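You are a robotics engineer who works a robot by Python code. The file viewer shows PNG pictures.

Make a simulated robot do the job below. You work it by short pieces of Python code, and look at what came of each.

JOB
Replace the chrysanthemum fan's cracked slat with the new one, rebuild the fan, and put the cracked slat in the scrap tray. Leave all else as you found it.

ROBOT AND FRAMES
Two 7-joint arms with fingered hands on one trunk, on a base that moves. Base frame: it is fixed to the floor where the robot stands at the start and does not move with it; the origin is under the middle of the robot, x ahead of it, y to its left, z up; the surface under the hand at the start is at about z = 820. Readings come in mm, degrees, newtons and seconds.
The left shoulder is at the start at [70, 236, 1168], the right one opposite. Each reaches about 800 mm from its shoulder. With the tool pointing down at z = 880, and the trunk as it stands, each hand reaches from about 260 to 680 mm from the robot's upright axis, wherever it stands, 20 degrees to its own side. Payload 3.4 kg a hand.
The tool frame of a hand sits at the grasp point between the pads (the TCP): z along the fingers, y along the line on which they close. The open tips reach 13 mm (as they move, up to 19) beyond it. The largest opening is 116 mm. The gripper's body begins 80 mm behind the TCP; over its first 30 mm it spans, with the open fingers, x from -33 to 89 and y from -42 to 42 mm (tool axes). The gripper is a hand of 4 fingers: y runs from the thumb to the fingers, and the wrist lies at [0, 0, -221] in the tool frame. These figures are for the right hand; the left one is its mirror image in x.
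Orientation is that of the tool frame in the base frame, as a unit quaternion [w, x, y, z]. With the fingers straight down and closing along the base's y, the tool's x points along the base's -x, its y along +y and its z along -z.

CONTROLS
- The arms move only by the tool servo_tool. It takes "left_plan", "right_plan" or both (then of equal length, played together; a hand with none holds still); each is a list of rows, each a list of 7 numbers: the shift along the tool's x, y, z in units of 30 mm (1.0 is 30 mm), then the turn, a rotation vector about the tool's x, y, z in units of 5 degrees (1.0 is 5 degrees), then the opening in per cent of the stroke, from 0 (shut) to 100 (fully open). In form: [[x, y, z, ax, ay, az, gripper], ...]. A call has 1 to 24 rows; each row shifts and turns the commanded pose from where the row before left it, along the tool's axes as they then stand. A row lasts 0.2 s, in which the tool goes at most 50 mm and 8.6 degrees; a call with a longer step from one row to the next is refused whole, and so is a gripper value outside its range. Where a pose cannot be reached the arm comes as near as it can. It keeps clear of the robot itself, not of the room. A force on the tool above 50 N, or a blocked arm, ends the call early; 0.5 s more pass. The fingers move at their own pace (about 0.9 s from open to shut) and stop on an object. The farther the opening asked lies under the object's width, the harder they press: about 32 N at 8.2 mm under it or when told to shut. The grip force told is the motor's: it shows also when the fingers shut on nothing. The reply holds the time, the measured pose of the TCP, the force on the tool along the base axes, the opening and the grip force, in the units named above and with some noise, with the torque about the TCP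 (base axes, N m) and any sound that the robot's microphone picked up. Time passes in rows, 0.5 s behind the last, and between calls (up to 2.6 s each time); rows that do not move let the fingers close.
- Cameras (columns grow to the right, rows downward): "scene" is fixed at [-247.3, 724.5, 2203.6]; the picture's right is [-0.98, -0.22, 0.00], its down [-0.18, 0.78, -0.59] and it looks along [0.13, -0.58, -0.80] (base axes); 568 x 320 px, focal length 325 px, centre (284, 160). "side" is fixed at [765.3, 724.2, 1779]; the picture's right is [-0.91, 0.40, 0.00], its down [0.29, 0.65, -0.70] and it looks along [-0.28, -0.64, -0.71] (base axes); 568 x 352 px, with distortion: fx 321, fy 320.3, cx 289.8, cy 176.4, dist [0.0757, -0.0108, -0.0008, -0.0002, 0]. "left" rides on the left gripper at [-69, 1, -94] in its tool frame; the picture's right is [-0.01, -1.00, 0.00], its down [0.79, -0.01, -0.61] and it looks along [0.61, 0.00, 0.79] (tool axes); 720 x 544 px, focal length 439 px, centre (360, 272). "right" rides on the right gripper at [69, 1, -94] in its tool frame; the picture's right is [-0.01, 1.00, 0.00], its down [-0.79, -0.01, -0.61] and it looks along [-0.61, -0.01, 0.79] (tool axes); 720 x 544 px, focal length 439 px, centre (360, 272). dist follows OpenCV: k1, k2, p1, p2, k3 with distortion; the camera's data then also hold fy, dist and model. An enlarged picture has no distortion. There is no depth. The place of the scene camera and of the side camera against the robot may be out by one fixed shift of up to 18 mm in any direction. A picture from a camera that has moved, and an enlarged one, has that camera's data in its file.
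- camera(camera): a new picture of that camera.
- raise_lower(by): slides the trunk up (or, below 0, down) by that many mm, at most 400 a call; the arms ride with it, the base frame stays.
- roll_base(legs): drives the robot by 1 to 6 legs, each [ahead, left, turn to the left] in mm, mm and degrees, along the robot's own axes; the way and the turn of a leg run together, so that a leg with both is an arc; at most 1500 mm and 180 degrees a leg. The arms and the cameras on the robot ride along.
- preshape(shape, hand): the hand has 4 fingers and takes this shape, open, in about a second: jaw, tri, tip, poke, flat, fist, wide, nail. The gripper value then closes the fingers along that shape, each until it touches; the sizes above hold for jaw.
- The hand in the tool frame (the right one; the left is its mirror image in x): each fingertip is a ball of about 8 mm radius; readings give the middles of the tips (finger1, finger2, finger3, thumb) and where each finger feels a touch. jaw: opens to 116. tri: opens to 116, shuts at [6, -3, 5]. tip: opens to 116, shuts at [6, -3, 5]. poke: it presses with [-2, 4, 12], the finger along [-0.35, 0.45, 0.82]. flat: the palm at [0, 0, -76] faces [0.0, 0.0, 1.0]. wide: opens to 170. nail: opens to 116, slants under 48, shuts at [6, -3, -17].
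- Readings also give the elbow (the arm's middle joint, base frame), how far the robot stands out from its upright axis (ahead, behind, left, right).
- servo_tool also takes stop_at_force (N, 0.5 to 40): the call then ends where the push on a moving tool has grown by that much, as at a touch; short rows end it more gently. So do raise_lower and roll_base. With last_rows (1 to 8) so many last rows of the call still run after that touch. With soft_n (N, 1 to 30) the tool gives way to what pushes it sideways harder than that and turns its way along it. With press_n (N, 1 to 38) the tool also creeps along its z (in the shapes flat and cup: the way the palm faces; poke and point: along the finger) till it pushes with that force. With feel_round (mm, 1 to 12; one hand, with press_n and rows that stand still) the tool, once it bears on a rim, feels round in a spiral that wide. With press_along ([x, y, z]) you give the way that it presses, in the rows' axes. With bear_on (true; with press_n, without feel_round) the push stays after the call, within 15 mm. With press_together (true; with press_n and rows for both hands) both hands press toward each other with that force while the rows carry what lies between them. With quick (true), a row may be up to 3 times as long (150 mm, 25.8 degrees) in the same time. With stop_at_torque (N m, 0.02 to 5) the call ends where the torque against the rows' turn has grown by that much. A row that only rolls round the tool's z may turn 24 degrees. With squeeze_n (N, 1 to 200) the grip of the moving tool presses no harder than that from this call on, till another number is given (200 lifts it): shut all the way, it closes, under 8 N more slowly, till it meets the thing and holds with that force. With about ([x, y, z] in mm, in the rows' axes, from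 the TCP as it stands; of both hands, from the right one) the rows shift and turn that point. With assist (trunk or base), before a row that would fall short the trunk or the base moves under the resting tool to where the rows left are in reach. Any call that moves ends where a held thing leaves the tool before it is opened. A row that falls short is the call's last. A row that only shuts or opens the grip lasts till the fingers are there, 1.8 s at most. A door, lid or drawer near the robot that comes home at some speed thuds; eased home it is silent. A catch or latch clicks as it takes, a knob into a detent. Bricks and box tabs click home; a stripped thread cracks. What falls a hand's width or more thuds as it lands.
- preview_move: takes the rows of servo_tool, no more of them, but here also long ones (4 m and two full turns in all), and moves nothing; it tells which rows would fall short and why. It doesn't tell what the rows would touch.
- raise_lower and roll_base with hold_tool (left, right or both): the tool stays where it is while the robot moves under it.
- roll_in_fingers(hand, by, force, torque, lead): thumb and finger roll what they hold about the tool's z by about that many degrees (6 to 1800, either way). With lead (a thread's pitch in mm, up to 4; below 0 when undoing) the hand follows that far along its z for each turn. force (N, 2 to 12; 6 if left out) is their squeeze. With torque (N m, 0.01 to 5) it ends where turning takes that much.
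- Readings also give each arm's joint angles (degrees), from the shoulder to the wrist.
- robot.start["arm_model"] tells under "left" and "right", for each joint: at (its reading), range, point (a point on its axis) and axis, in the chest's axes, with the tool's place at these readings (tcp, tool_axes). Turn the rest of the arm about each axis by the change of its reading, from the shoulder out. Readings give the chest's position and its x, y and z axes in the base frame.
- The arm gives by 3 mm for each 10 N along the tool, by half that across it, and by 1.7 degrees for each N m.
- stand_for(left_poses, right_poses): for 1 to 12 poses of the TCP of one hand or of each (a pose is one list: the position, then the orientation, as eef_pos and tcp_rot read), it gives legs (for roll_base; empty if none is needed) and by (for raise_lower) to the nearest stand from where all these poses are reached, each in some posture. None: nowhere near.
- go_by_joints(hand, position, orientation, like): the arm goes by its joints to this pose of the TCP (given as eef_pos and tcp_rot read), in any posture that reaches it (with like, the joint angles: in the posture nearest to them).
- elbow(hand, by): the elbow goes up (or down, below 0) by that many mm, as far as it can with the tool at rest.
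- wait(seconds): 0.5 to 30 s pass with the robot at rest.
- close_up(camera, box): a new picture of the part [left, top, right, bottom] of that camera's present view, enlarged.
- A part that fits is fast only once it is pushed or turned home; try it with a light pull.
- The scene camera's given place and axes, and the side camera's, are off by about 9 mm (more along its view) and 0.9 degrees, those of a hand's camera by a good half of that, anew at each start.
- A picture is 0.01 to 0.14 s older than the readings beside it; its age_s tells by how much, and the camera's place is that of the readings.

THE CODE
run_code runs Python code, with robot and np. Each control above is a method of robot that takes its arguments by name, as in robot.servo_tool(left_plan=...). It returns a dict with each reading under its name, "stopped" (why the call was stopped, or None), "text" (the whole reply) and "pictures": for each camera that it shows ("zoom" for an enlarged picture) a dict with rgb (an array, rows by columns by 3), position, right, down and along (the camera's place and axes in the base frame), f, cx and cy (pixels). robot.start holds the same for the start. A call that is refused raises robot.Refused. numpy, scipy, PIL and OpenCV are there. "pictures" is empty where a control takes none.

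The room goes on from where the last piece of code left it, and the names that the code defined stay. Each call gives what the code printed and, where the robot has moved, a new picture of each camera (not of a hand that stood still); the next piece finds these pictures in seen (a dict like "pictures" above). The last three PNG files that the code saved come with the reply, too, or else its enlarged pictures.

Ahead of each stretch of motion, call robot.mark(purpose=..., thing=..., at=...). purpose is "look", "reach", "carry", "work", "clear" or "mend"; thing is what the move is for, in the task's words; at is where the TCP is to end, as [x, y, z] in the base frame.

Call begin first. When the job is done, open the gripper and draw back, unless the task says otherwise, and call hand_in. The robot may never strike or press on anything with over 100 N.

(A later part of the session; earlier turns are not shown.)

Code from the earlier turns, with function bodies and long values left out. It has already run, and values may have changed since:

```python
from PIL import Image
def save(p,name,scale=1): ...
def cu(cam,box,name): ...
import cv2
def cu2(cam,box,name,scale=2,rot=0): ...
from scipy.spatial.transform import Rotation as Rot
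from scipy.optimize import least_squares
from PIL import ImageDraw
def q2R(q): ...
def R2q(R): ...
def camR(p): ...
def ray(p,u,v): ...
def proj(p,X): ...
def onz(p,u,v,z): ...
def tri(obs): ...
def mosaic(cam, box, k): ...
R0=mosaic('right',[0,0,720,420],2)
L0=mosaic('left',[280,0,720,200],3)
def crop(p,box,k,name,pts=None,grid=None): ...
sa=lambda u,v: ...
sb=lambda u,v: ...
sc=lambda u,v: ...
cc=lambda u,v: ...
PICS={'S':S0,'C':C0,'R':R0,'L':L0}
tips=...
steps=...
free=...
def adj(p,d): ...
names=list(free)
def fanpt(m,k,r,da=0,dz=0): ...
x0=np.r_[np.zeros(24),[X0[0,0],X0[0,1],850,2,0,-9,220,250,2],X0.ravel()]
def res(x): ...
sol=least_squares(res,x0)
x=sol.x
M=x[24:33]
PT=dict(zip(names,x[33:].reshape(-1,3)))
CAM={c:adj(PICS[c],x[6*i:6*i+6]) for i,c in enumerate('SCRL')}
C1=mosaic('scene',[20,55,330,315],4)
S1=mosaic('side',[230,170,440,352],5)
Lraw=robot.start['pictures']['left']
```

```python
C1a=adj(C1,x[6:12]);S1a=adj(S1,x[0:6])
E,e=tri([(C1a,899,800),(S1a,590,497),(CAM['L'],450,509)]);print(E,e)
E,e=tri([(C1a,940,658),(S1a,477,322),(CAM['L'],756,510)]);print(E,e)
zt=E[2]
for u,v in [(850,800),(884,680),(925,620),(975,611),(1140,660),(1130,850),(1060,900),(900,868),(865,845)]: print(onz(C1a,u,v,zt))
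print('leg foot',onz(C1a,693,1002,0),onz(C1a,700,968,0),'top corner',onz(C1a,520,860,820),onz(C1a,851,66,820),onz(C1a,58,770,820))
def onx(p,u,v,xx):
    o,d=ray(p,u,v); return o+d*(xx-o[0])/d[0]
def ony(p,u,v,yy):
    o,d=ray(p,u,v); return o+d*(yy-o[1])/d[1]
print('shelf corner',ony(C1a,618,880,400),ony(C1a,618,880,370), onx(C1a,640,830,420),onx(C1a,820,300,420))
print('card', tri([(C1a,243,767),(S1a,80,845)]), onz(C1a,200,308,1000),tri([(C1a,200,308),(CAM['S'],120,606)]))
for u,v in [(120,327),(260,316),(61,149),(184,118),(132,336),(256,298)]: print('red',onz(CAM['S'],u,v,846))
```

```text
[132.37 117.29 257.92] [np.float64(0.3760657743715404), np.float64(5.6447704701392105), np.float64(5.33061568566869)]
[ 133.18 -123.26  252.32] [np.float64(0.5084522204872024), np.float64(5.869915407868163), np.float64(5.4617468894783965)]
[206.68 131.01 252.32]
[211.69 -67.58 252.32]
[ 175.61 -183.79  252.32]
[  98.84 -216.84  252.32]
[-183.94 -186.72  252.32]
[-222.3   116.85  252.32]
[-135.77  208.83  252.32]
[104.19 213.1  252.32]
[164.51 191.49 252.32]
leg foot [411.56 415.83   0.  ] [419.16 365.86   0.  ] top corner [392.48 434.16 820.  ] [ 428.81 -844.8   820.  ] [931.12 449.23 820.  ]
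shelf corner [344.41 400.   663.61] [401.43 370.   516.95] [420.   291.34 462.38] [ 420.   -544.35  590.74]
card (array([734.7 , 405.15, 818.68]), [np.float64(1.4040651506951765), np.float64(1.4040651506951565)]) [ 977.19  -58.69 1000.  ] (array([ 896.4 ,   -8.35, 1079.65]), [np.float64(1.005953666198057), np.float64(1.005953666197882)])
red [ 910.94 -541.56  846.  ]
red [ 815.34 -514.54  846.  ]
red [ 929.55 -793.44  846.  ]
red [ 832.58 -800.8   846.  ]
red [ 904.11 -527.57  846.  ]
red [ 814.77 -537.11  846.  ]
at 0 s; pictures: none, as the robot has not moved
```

```python
AM=robot.start['arm_model']
def Rdown(psi,tilt=0,tdir=0):
    # tool z down, tool x at yaw psi; then the wrist leans by tilt toward compass direction tdir
    a=np.radians(psi);X=np.array([np.cos(a),np.sin(a),0]);Z=np.array([0,0,-1.]);Y=np.cross(Z,X)
    R=np.c_[X,Y,Z]
    if tilt:
        t=np.radians(tdir);ax=np.array([-np.sin(t),np.cos(t),0]);R=Rot.from_rotvec(ax*np.radians(tilt)).as_matrix()@R
    return R
def fk(hand,q):
    m=AM[hand];R=np.eye(3);t=np.zeros(3);pts=[]
    for i in range(7):
        p=np.array(m['point'][i]);pts.append(R@p+t)
        Ri=Rot.from_rotvec(np.array(m['axis'][i])*np.radians(q[i]-m['at'][i])).as_matrix()
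        t=R@(p-Ri@p)+t;R=R@Ri
    return R@np.array(m['tcp'])+t,R@np.array(m['tool_axes']).T,np.array(pts)
def ik(hand,P,R,stand,q0,zc=1167.5):
    Rb=Rot.from_euler('z',stand[2],degrees=True).as_matrix();Pc=Rb.T@(np.array(P)-[stand[0],stand[1],zc]);Rc=Rb.T@R
    lo,hi=np.array(AM[hand]['range']).T
    def f(q):
        p,r,_=fk(hand,q);return np.r_[p-Pc,200*Rot.from_matrix(r@Rc.T).as_rotvec(),0.01*(q-q0)]
    s=least_squares(f,np.clip(q0,lo+3.1,hi-3.1),bounds=(lo+3,hi-3))
    return s.x,np.linalg.norm(s.fun[:6]),(fk(hand,s.x)[2]@Rb.T+[stand[0],stand[1],zc])
PV=np.array([466,101.])
ang=lambda k:1.14-8.53*(k-8)
def fp(k,r,z): a=np.radians(ang(k));return np.array([PV[0]+r*np.cos(a),PV[1]+r*np.sin(a),z])
for stand in [(130,-90,10),(140,-60,10),(120,-60,15)]:
    print(stand);q=np.array(AM['right']['at'])
    for nm,P,psi in [('mid',fp(16,80,950),240),('g',fp(16,110,877),293),('washer',[466,101,882],293),('s9',fp(9,110,858),352.6),('s9h',fp(9,110,920),352.6),('r1',[620,-236,836],365.5),('r8',[655,-600,836],365.5),('m',[640,-500,900],275),('new',[630,-461,836],185)]:
        q,e,pts=ik('right',P,Rdown(psi),stand,q);print('  R',nm,q.round(0),round(e,1),pts[3].round(0))
    q=np.array(AM['left']['at'])
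    for nm,P,psi in [('mid',[470,200,980],225),('cap',[466,101,890],270),('view',[460,250,905],265)]:
        q,e,pts=ik('left',P,Rdown(psi),stand,q);print('  L',nm,q.round(0),round(e,1),pts[3].round(0))
r=robot.camera(camera='right');print(r.keys());print(r['text'])
```

```text
(130, -90, 10)
  R mid [ 79.   8. -80.  96. -99. 100. 127.] 0.0 [ 505. -274. 1124.]
  R g [  76.   14.  -89.   99. -103.   90.   71.] 0.0 [ 504. -305. 1105.]
  R washer [  77.   -8.  -89.   81. -103.   91.   75.] 0.0 [ 482. -203. 1107.]
  R s9 [  78.   -8.  -91.   59. -101.   85.   -5.] 0.0 [ 482. -202. 1112.]
  R s9h [ 84.  -7. -87.  62. -97.  91.  -4.] 0.0 [ 488. -205. 1140.]
  R r1 [  76.   53.  -93.  103. -101.   79.  -35.] 0.0 [ 449. -480. 1123.]
  R r8 [ 73.  77. -90.  64. -86.  74. -99.] 0.0 [ 366. -553. 1141.]
  R m [ 79.  83. -86.  90. -92.  83.  13.] 0.0 [ 344. -564. 1157.]
  R new [ 72.  80. -89.  94. -95.  74. 110.] 0.0 [ 355. -559. 1145.]
  L mid [ 143.   52. -144.  120.  117.  -70.  169.] 20.1 [ 245.  377. 1299.]
  L cap [ 116.   38. -144.  100.  146.  -52.  169.] 138.6 [ 336.  343. 1248.]
  L view [ 125.   65. -144.  102.  121.  -68.  169.] 95.6 [ 232.  411. 1224.]
(140, -60, 10)
  R mid [ 79.  14. -79. 105. -99. 101. 129.] 0.0 [ 517. -273. 1120.]
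  R g [  76.   21.  -89.  107. -104.   90.   73.] 0.0 [ 513. -305. 1104.]
  R washer [  76.   -1.  -89.   91. -104.   92.   79.] 0.0 [ 501. -202. 1102.]
  R s9 [  78.    0.  -91.   72. -101.   85.   -1.] 0.0 [ 505. -208. 1110.]
  R s9h [ 83.   1. -87.  74. -97.  91.   1.] 0.0 [ 510. -211. 1138.]
  R r1 [  76.   60.  -93.  106. -101.   78.  -37.] 0.0 [ 440. -472. 1127.]
  R r8 [  72.   78.  -90.   59.  -84.   73. -105.] 0.0 [ 372. -525. 1142.]
  R m [ 78.  86. -85.  89. -91.  83.   8.] 0.0 [ 340. -540. 1160.]
  R new [ 72.  83. -90.  94. -93.  73. 106.] 0.0 [ 349. -536. 1149.]
  L mid [ 143.   46. -144.  121.  122.  -67.  169.] 29.9 [ 268.  390. 1316.]
  L cap [ 116.   34. -144.  102.  150.  -48.  169.] 145.3 [ 359.  358. 1253.]
  L view [ 124.   63. -144.  105.  123.  -66.  169.] 107.7 [ 249.  438. 1226.]
(120, -60, 15)
  R mid [ 78.  21. -78. 107. -98. 101. 129.] 0.0 [ 516. -272. 1119.]
  R g [  75.   28.  -87.  108. -104.   90.   73.] 0.0 [ 510. -305. 1103.]
  R washer [  75.    6.  -88.   93. -104.   92.   79.] 0.0 [ 503. -202. 1101.]
  R s9 [  77.    7.  -90.   74. -101.   85.   -0.] 0.0 [ 506. -209. 1109.]
  R s9h [ 83.   8. -86.  77. -97.  92.   1.] 0.0 [ 512. -211. 1137.]
  R r1 [  75.   66.  -92.  106. -100.   77.  -39.] 0.0 [ 435. -467. 1131.]
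  R r8 [  70.   82.  -90.   56.  -81.   73. -107.] 0.0 [ 376. -512. 1145.]
  R m [ 76.  91. -84.  87. -89.  82.   6.] 0.0 [ 340. -530. 1164.]
  R new [ 70.  88. -89.  92. -91.  71. 104.] 0.0 [ 349. -526. 1156.]
  L mid [ 142.   31. -144.  115.  129.  -59.  169.] 10.5 [ 252.  350. 1346.]
  L cap [ 118.   22. -144.   98.  156.  -47.  169.] 128.3 [ 333.  329. 1271.]
  L view [ 122.   46. -144.   97.  132.  -62.  169.] 93.1 [ 255.  409. 1256.]
dict_keys(['stopped', 'text', 'taken', 'pictures'])
taken
at 0 s; pictures: none, as the robot has not moved
```

```python
robot.mark(purpose='reach',thing='cap of the chrysanthemum fan',at=[466,101,890])
r=robot.preshape(shape='tip',hand='left');print(r['text'])
r=robot.preshape(shape='nail',hand='right');print(r['text'])
A=cu2('side',[205,95,275,170],'a.png',2)
B=cu2('side',[275,165,355,250],'b.png',2)
Cc=cu2('scene',[115,95,185,155],'c.png',2)
```

```text
t: 0.9
left_eef_pos: [487.4, 294.0, 1119.0]
left_tcp_rot: [-0.001, -0.001, 1.0, 0.0]
left_wrist_force: [-0.4, 0.8, 0.1]
left_wrist_torque: [-0.02, 0.0, 0.0]
left_grip_width: 115.7
left_grasp_force: 0.0
left_shape: tip
left_fingertips: [[-18.8, 66.4, 5.3], [19.0, 65.7, 4.8], [18.9, -65.5, 5.3], [-19.0, -66.6, 4.0]]
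left_joint angles: [100.1, 53.2, -72.7, 88.9, 96.2, -115.3, 128.1]
left_elbow: [251.9, 438.0, 1208.5]
right_eef_pos: [558.5, -114.8, 1063.7]
right_tcp_rot: [0.0, 0.0, 1.0, 0.0]
right_wrist_force: [-0.9, -0.6, 0.0]
right_wrist_torque: [-0.01, -0.03, 0.01]
right_grip_width: 115.9
right_grasp_force: 0.1
right_shape: jaw
right_fingertips: [[19.5, 66.0, 5.2], [-19.5, 65.7, 5.1], [-18.3, -65.4, 4.9], [18.4, -65.5, 5.8]]
right_joint angles: [91.8, 19.8, -69.8, 67.1, -96.8, 109.8, 136.5]
right_elbow: [336.2, -303.3, 1187.2]
trunk travel left (down, up): [-675.0, 265.0]
robot x, y, heading: [1.8, 1.6, -0.1]
stands out: [608.0, 263.0, 510.0, 378.0]
chest position: [4.5, 1.1, 1167.5]
chest axes: [[1.0, 0.0, -0.0033], [0.0, 1.0, -0.0008], [0.0033, 0.0008, 1.0]]
t: 1.8
left_eef_pos: [487.4, 294.0, 1118.9]
left_tcp_rot: [-0.001, -0.001, 1.0, 0.0]
left_wrist_force: [1.0, 0.2, 0.1]
left_wrist_torque: [0.01, 0.05, -0.03]
left_grip_width: 115.7
left_grasp_force: 0.1
left_shape: tip
left_fingertips: [[-18.8, 66.4, 5.3], [19.0, 65.7, 4.8], [18.9, -65.5, 5.3], [-19.0, -66.6, 4.0]]
left_joint angles: [100.1, 53.2, -72.7, 88.9, 96.2, -115.3, 128.1]
left_elbow: [251.9, 438.0, 1208.5]
right_eef_pos: [558.5, -114.8, 1063.7]
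right_tcp_rot: [0.0, 0.0, 1.0, 0.0]
right_wrist_force: [-0.2, -0.4, -0.2]
right_wrist_torque: [-0.04, 0.0, -0.01]
right_grip_width: 115.9
right_grasp_force: 0.1
right_shape: nail
right_fingertips: [[19.5, 66.0, 5.2], [-19.5, 65.7, 5.1], [-18.3, -65.4, 4.9], [18.4, -65.5, 5.8]]
right_joint angles: [91.8, 19.8, -69.8, 67.1, -96.8, 109.8, 136.5]
right_elbow: [336.2, -303.3, 1187.2]
trunk travel left (down, up): [-675.0, 265.0]
robot x, y, heading: [1.8, 1.6, -0.1]
stands out: [608.0, 263.0, 510.0, 378.0]
chest position: [4.6, 1.0, 1167.5]
chest axes: [[1.0, 0.0, -0.0033], [0.0, 1.0, -0.0007], [0.0033, 0.0007, 1.0]]
at 2 s; pictures: scene, side, a.png, b.png, c.png
```

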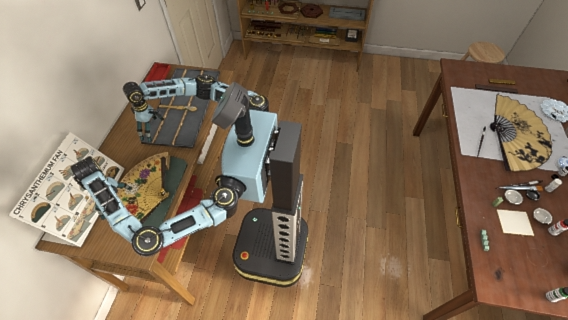

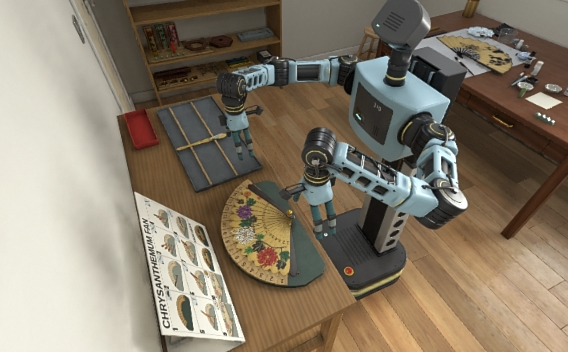

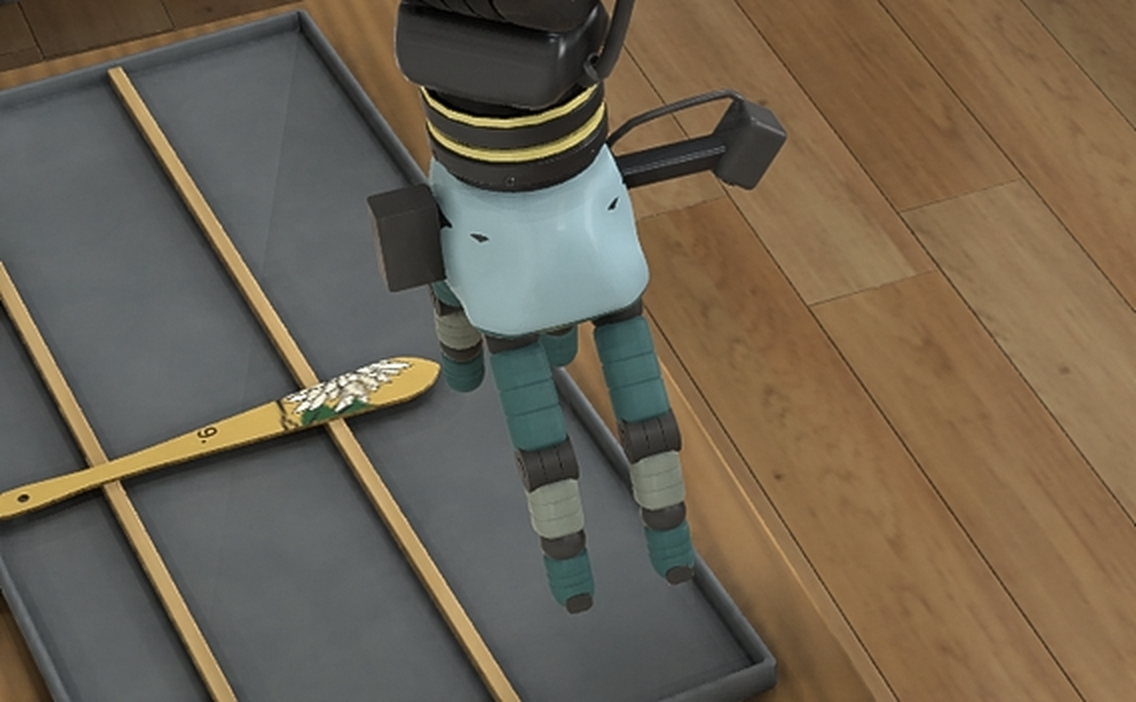

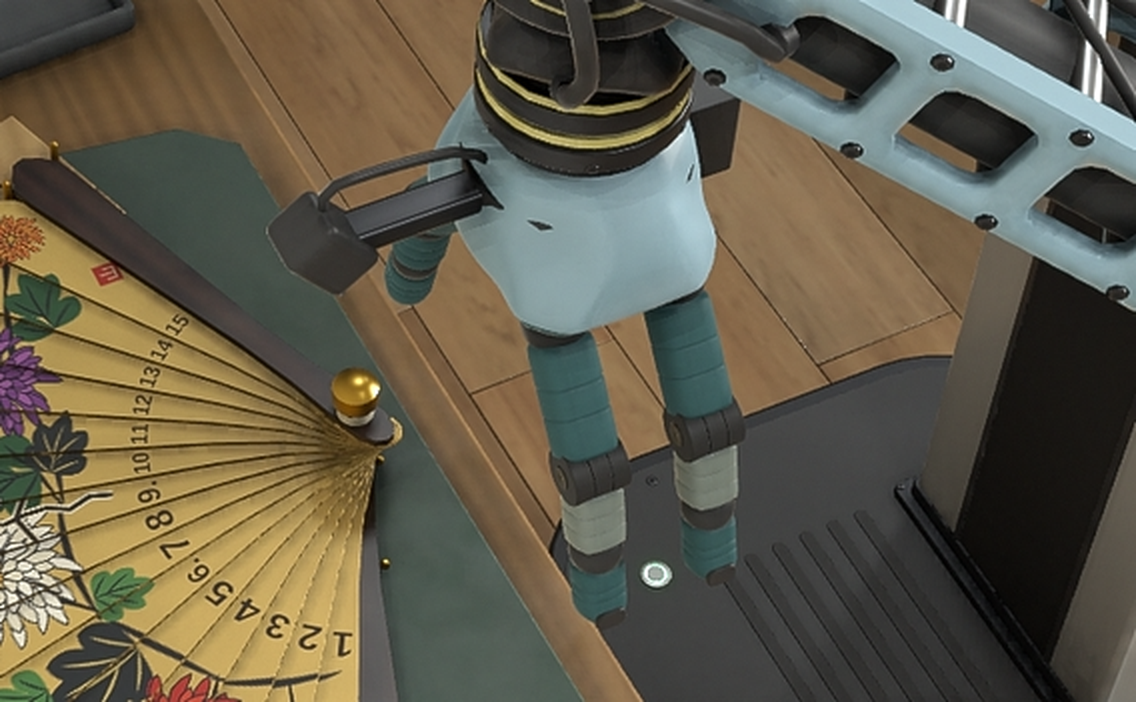

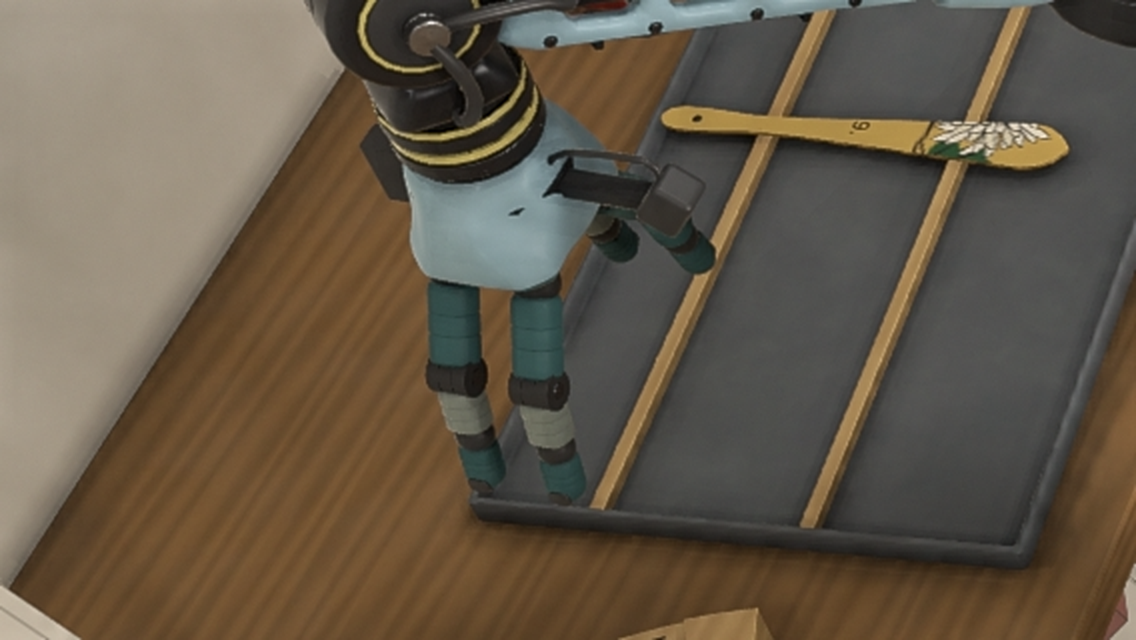

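```python
from scipy.spatial.transform import Slerp
stand=(130,-80,10)
q=np.array(AM['left']['at'])
for nm,P,R in [('mid',[500,250,1020],Rdown(150,30,130)),('view',[432,195,905],Rdown(110,60,110)),('cap',[466,101,890],Rdown(110,60,110)),('view120',[416,188,905],Rdown(120,60,120)),('cap120',[466,101,890],Rdown(120,60,120))]:
    q,e,pts=ik('left',P,R,stand,q);print('  L',nm,q.round(0),round(e,1),pts[3].round(0),pts[5].round(0))
ST={'r':r}
LOG=[]
def upd(r):
    ST['r']=r;LOG.append({k:v for k,v in r.items() if k!='pictures'});return r
def pose(h,r=None):
    r=r or ST['r'];return np.array(r[h+'_eef_pos'],float),q2R(r[h+'_tcp_rot'])
def yaw(R): return np.degrees(np.arctan2(R[1,0],R[0,0]))
def brief(r,hands=('left','right')):
    print('t',r['t'],'stopped',r['stopped'])
    for h in hands:
        P,R=pose(h,r)
        print(' ',h,P,'yaw %.2f'%yaw(R),'z',R[:,2].round(3).tolist(),'F',r[h+'_wrist_force'],'T',r[h+'_wrist_torque'],'w',r[h+'_grip_width'],'g',r[h+'_grasp_force'])
        print('    tips',r[h+'_fingertips'],'q',r[h+'_joint angles'])
    known=('t:','left_eef','left_tcp','left_wrist','left_grip','left_grasp','left_shape','left_fingertips','left_joint','left_elbow','right_eef','right_tcp','right_wrist','right_grip','right_grasp','right_shape','right_fingertips','right_joint','right_elbow','trunk travel','robot x','stands out','chest ')
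    for l in r['text'].split('\n'):
        if not l.startswith(known): print('  |',l)
print(r['left_tcp_rot'],r['right_eef_pos'])
```

```text
L mid [ 89.  88. -81. 123. 107. -70.  84.] 0.0 [ 145.  438. 1172.] [ 429.  335. 1212.]
  L view [  79.   96. -110.  121.  147.  -45.   -9.] 0.0 [ 104.  433. 1159.] [ 367.  375. 1016.]
  L cap [  79.   79. -113.  125.  142.  -26.    2.] 0.0 [ 180.  436. 1143.] [ 401.  281. 1001.]
  L view120 [  79.  104. -114.  130.  145.  -34.   -6.] 0.0 [  64.  423. 1165.] [ 320.  354. 1016.]
  L cap120 [  82.   83. -119.  131.  133.  -14.   12.] 0.0 [ 163.  437. 1146.] [ 370.  267. 1001.]
[-0.001, -0.001, 1.0, 0.0] [558.5, -114.8, 1063.7]
at 2 s; pictures: none, as the robot has not moved
```

```python
robot.mark(purpose='reach',thing='chrysanthemum fan',at=[466,101,950])
r=upd(robot.roll_base(legs=[[125,-85,10]]));print(r['text'])
```

```text
t: 4.0
left_eef_pos: [556.3, 300.7, 1119.2]
left_tcp_rot: [0.0, -0.088, 0.996, -0.001]
left_wrist_force: [-0.4, 0.5, -0.5]
left_wrist_torque: [-0.02, -0.01, 0.01]
left_grip_width: 115.7
left_grasp_force: 0.0
left_shape: tip
left_fingertips: [[-18.8, 66.4, 5.3], [19.0, 65.7, 4.8], [18.9, -65.5, 5.3], [-19.0, -66.6, 4.0]]
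left_joint angles: [100.0, 53.2, -72.7, 88.9, 96.2, -115.3, 128.1]
left_elbow: [298.9, 402.8, 1209.0]
right_eef_pos: [698.0, -88.9, 1063.4]
right_tcp_rot: [-0.001, -0.089, 0.996, -0.001]
right_wrist_force: [-0.3, -0.2, 0.1]
right_wrist_torque: [0.02, 0.01, -0.01]
right_grip_width: 115.9
right_grasp_force: 0.0
right_shape: nail
right_fingertips: [[19.5, 66.0, 5.2], [-19.5, 65.7, 5.1], [-18.3, -65.4, 4.9], [18.4, -65.5, 5.8]]
right_joint angles: [91.8, 19.8, -69.8, 67.2, -96.8, 109.8, 136.5]
right_elbow: [511.2, -313.7, 1188.5]
trunk travel left (down, up): [-675.0, 265.0]
robot x, y, heading: [127.9, -75.8, 10.3]
stands out: [608.0, 263.0, 510.0, 378.0]
chest position: [130.7, -73.7, 1168.3]
chest axes: [[0.9843, 0.1763, -0.0027], [-0.1763, 0.9843, -0.0009], [0.0025, 0.0013, 1.0]]
at 4 s; pictures: scene, right, left, side
```

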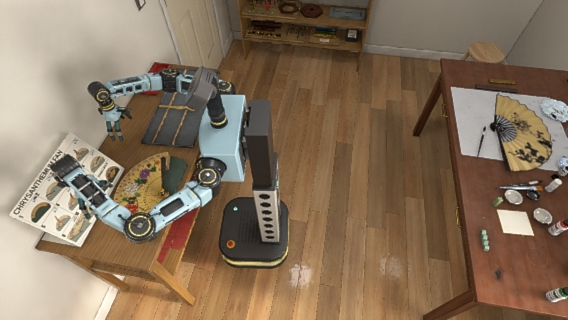

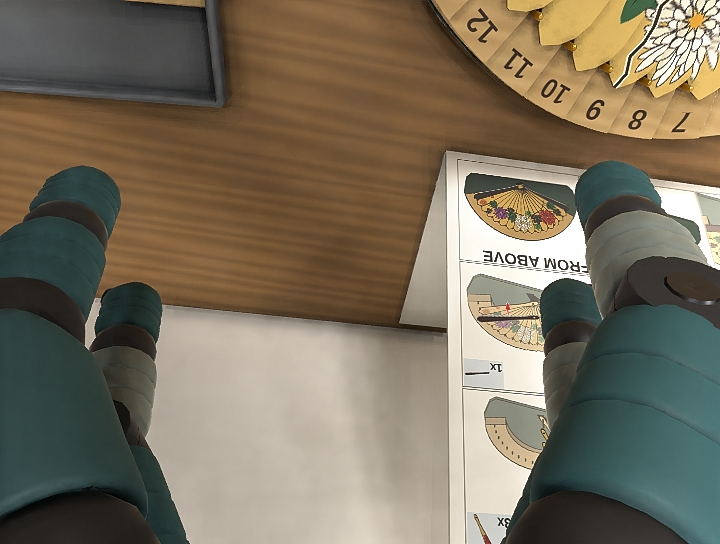

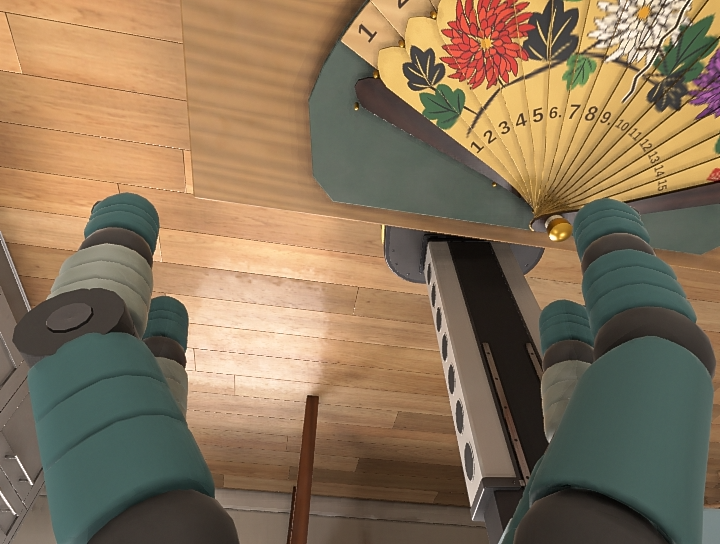

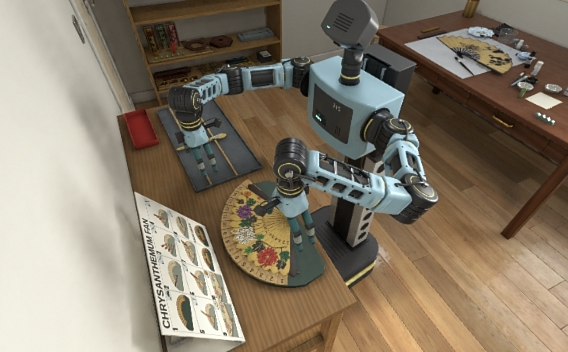

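```python
R1=mosaic('right',[0,0,720,420],2);L1=mosaic('left',[300,0,720,270],3)
TP={'R0':pose('right',robot.start),'L0':pose('left',robot.start),'R1':pose('right'),'L1':pose('left')}
VIEWS={'R0':R0,'L0':L0,'R1':R1,'L1':L1}
def path(way,vmax=40.,wmax=7.5,n=None,blend=0.35):
    # way: list of (P,R); smooth path through/near the waypoints, eased at both ends
    Ps=np.array([w[0] for w in way],float);Rs=Rot.from_matrix(np.array([w[1] for w in way]))
    c=[max(np.linalg.norm(Ps[i+1]-Ps[i])/vmax,np.degrees((Rs[i+1]*Rs[i].inv()).magnitude())/wmax,1e-3) for i in range(len(way)-1)]
    T=np.r_[0,np.cumsum(c)];sl=Slerp(T,Rs)
    if n is None: n=int(np.ceil(T[-1]+(1.5 if T[-1]>2 else 0.5)))
    v=np.ones(n)
    if n>=4: v[0]=0.5;v[-1]=0.35;v[-2]=0.75
    elif n>=2: v[-1]=0.6
    s=np.cumsum(v)/v.sum()*T[-1];s[-1]=T[-1]
    out=[]
    for t in s:
        t=min(t,T[-1]);w=min(blend,t,T[-1]-t)
        P=np.mean([[np.interp(t+e*w,T,Ps[:,j]) for j in range(3)] for e in (-1,0,1)],axis=0)
        out.append((P,sl([t]).as_matrix()[0]))
    return out
def rows(start,poses,grip):
    P,R=start;out=[]
    g=np.broadcast_to(grip,(len(poses),))
    for (P2,R2),gg in zip(poses,g):
        out.append([float(v) for v in np.r_[R.T@(P2-P)/30,np.degrees(Rot.from_matrix(R.T@R2).as_rotvec())/5,gg]]);P,R=P2,R2
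    return out
pc=lambda w:float(np.clip(w/116*100,0,100))
CAPP=np.array([466,101,890.])
RL=Rdown(108,55,108);PL=CAPP-RL[:,2]*125+[0,0,10]
RR=Rdown(293,15,293);PR=fp(16,85,975)
sl_,sr_=pose('left'),pose('right')
pl=path([sl_,(PL,RL)],n=16);pr=path([sr_,(PR,RR)],n=16)
rl=rows(sl_,pl,np.linspace(95,pc(45),16));rr=rows(sr_,pr,np.linspace(95,pc(32),16))
print(np.abs(np.array(rl)[:,:6]).max(0),np.linalg.norm(np.array(rr)[:,3:6],axis=1).max()*5,PL,PR)
print(robot.preview_move(left_plan=rl,right_plan=rr)['text'])
```

```text
[0.32 0.33 0.33 0.54 0.62 1.03] 7.095523661125779 [434.36 198.38 971.7 ] [499.08  22.7  975.  ]
every row is in reach
left fingertips at the last pose, as now bent (base frame): [[501.0, 203.0, 985.0], [495.0, 224.0, 953.0], [369.0, 183.0, 954.0], [376.0, 162.0, 985.0]]
right fingertips at the last pose, as now bent (base frame): [[444.0, -20.0, 966.0], [430.0, 14.0, 976.0], [551.0, 66.0, 976.0], [566.0, 32.0, 966.0]]
at 4 s; pictures: scene, side, 091_zoom.png, 092_zoom.png, 093_zoom.png
```

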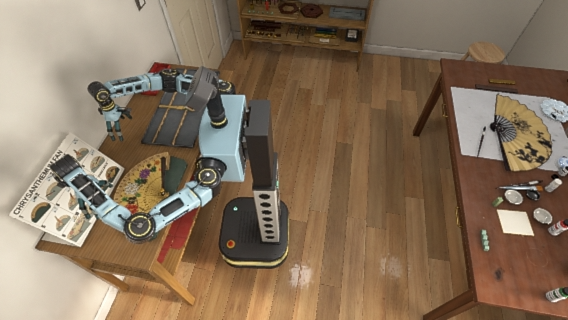

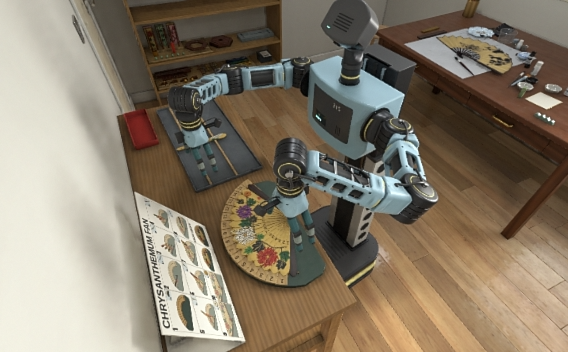

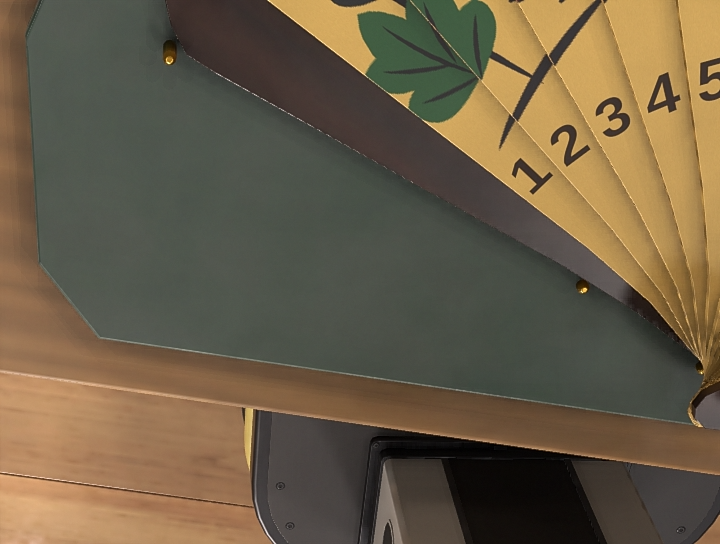

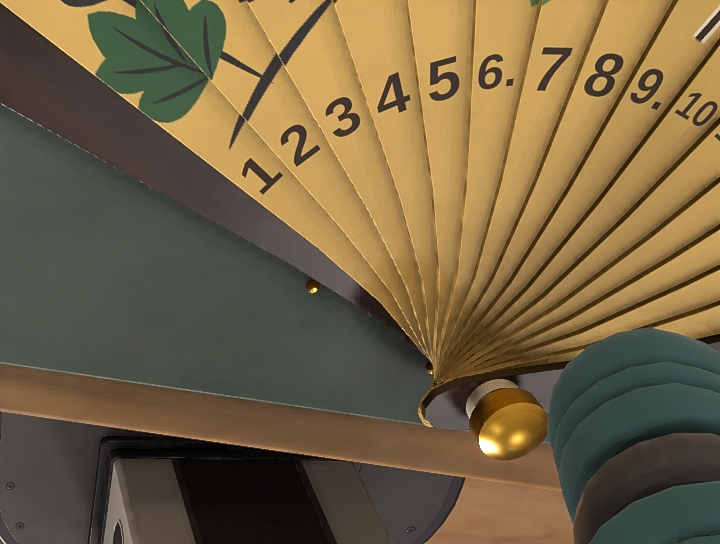

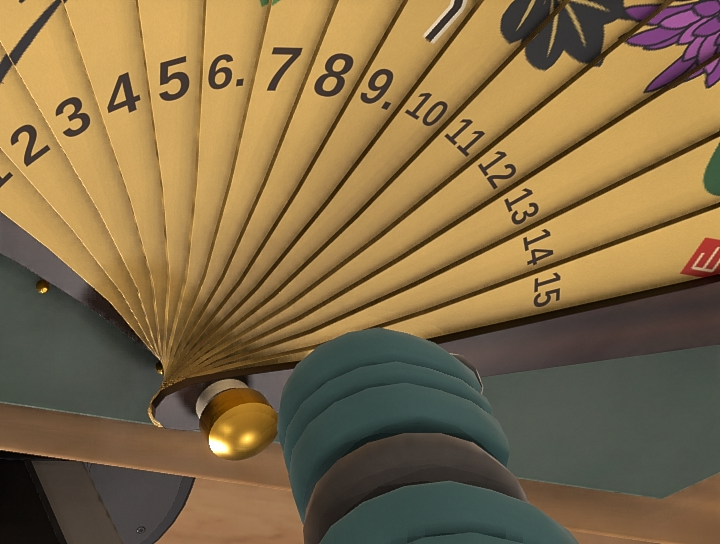

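```python
robot.mark(purpose='reach',thing='cap of the fan (left) and top guard (right)',at=PL.tolist())
r=upd(robot.servo_tool(left_plan=rl,right_plan=rr));brief(r)
print(r['left_elbow'],r['right_elbow'],r['chest position'])
```

```text
t 8.4 stopped None
  left [435.6 196.8 972.4] yaw 108.45 z [0.257, -0.78, -0.571] F [-0.1, -0.9, -0.6] T [-0.04, 0.0, 0.02] w 46.2 g 0.0
    tips [[-19.2, 31.4, 3.7], [18.6, 30.1, 4.5], [18.9, -31.1, 4.0], [-19.0, -30.8, 4.2]] q [72.7, 100.2, -88.2, 128.3, 139.0, -51.9, 10.3]
  right [497.2  20.3 975.4] yaw -67.01 z [-0.101, 0.243, -0.965] F [-0.3, 0.3, -0.1] T [-0.01, 0.02, 0.02] w 31.1 g 0.3
    tips [[18.9, 23.8, -17.1], [-19.2, 24.1, -17.1], [-18.8, -24.2, -18.0], [18.5, -23.7, -16.8]] q [79.0, 23.7, -75.6, 109.0, -91.6, 88.1, 71.0]
  | left joints allow a turn about the tool's z of: [180.0, -160.0]
  | right joints allow a turn about the tool's z of: [100.0, -240.0]
[90.3, 437.6, 1174.6] [507.1, -333.6, 1127.7] [130.6, -72.2, 1170.0]
at 8 s; pictures: scene, right, left, side
```

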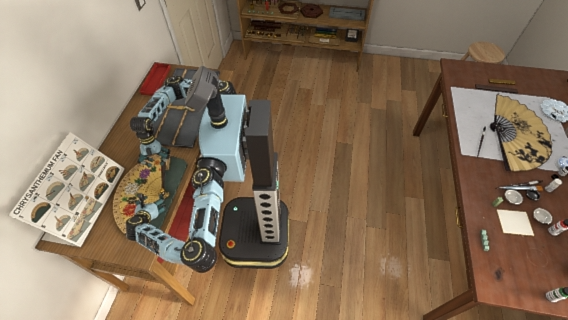

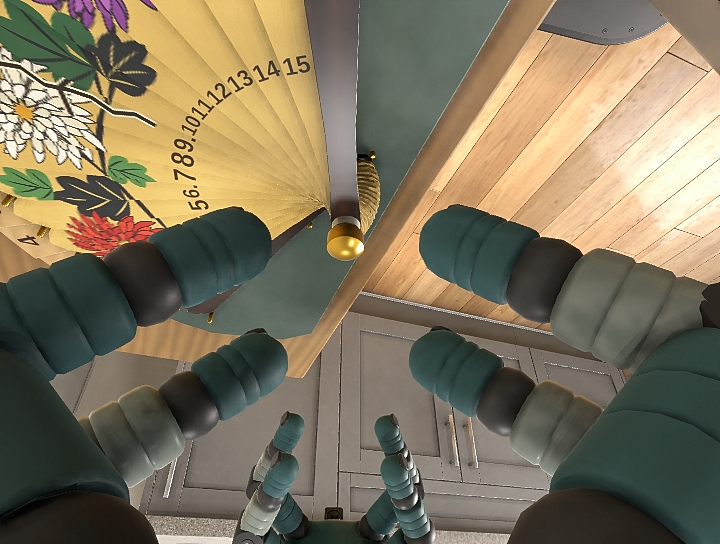

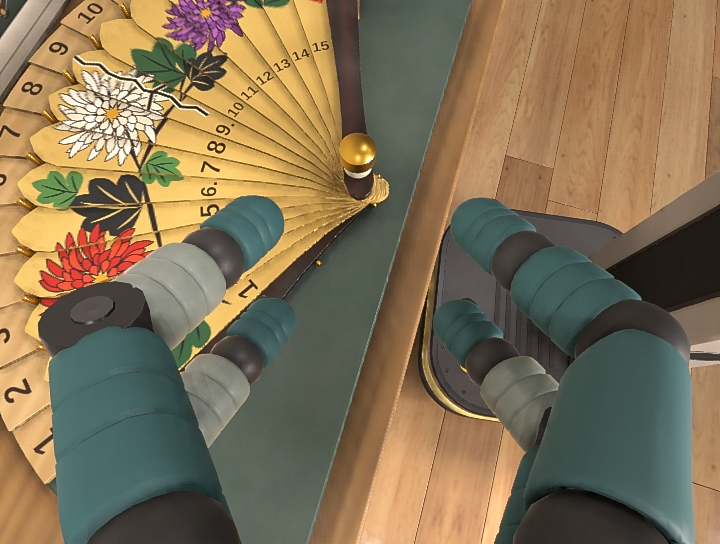

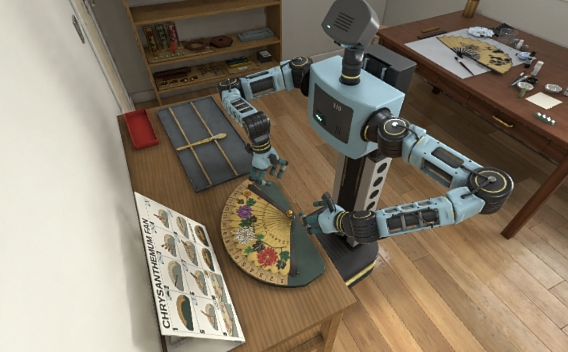

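```python
R2=mosaic('right',[0,0,480,380],3);L2=mosaic('left',[0,0,480,380],3)
TP['R2']=pose('right');TP['L2']=pose('left');VIEWS['R2']=R2;VIEWS['L2']=L2
def sample(p,X):
    sh=X.shape[:-1];uv=proj(p,X.reshape(-1,3)).astype(np.float32)-0.5
    return cv2.remap(np.asarray(p['rgb']).astype(np.uint8),uv[:,0].reshape(sh),uv[:,1].reshape(sh),cv2.INTER_CUBIC)
def strip(p,O,a,z,s0,s1,w,k=6,name=None,grid=10):
    # top view along direction a (deg) from O: columns = along (s0..s1), rows = +w (left) .. -w
    e=np.array([np.cos(np.radians(a)),np.sin(np.radians(a))]);n=np.array([-e[1],e[0]])
    s=s0+(np.arange(int((s1-s0)*k))+.5)/k;t=w-(np.arange(int(2*w*k))+.5)/k
    XY=np.array(O)[:2]+s[None,:,None]*e+t[:,None,None]*n
    Z=z(XY) if callable(z) else np.full(XY.shape[:2],z)
    im=Image.fromarray(sample(p,np.dstack([XY,Z])))
    if grid:
        d=ImageDraw.Draw(im)
        for ss in np.arange(np.ceil(s0/grid)*grid,s1,grid):
            for tt in np.arange(-(w//grid)*grid,w,grid):
                u,v=(ss-s0)*k,(w-tt)*k;d.line([(u-2,v),(u+2,v)],fill=(0,255,255));d.line([(u,v-2),(u,v+2)],fill=(0,255,255))
            d.text(((ss-s0)*k-6,0),'%d'%ss,fill=(255,255,255))
    if name: im.save(name)
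    return im
def stack(ims,name,horiz=False):
    if horiz:
        o=Image.new('RGB',(sum(i.width for i in ims),max(i.height for i in ims)));x_=0
        for i in ims: o.paste(i,(x_,0));x_+=i.width
    else:
        o=Image.new('RGB',(max(i.width for i in ims),sum(i.height for i in ims)));y_=0
        for i in ims: o.paste(i,(0,y_));y_+=i.height
    o.save(name)
d=PT['ntip']-PT['hole'];an=np.degrees(np.arctan2(d[1],d[0]));print(an,np.linalg.norm(d))
stack([strip(CAM[c],PT['hole'],an,836.4,-30,220,25) for c in 'SC']+[strip(CAM[c],M[:2],ang(16),877.5,-30,220,25) for c in 'SC'],'a.png')
save(R2,'b.png');save(L2,'c.png')
```

```text
-174.6184261827517 209.29173198450437
at 8 s; pictures: a.png, b.png, c.png
```

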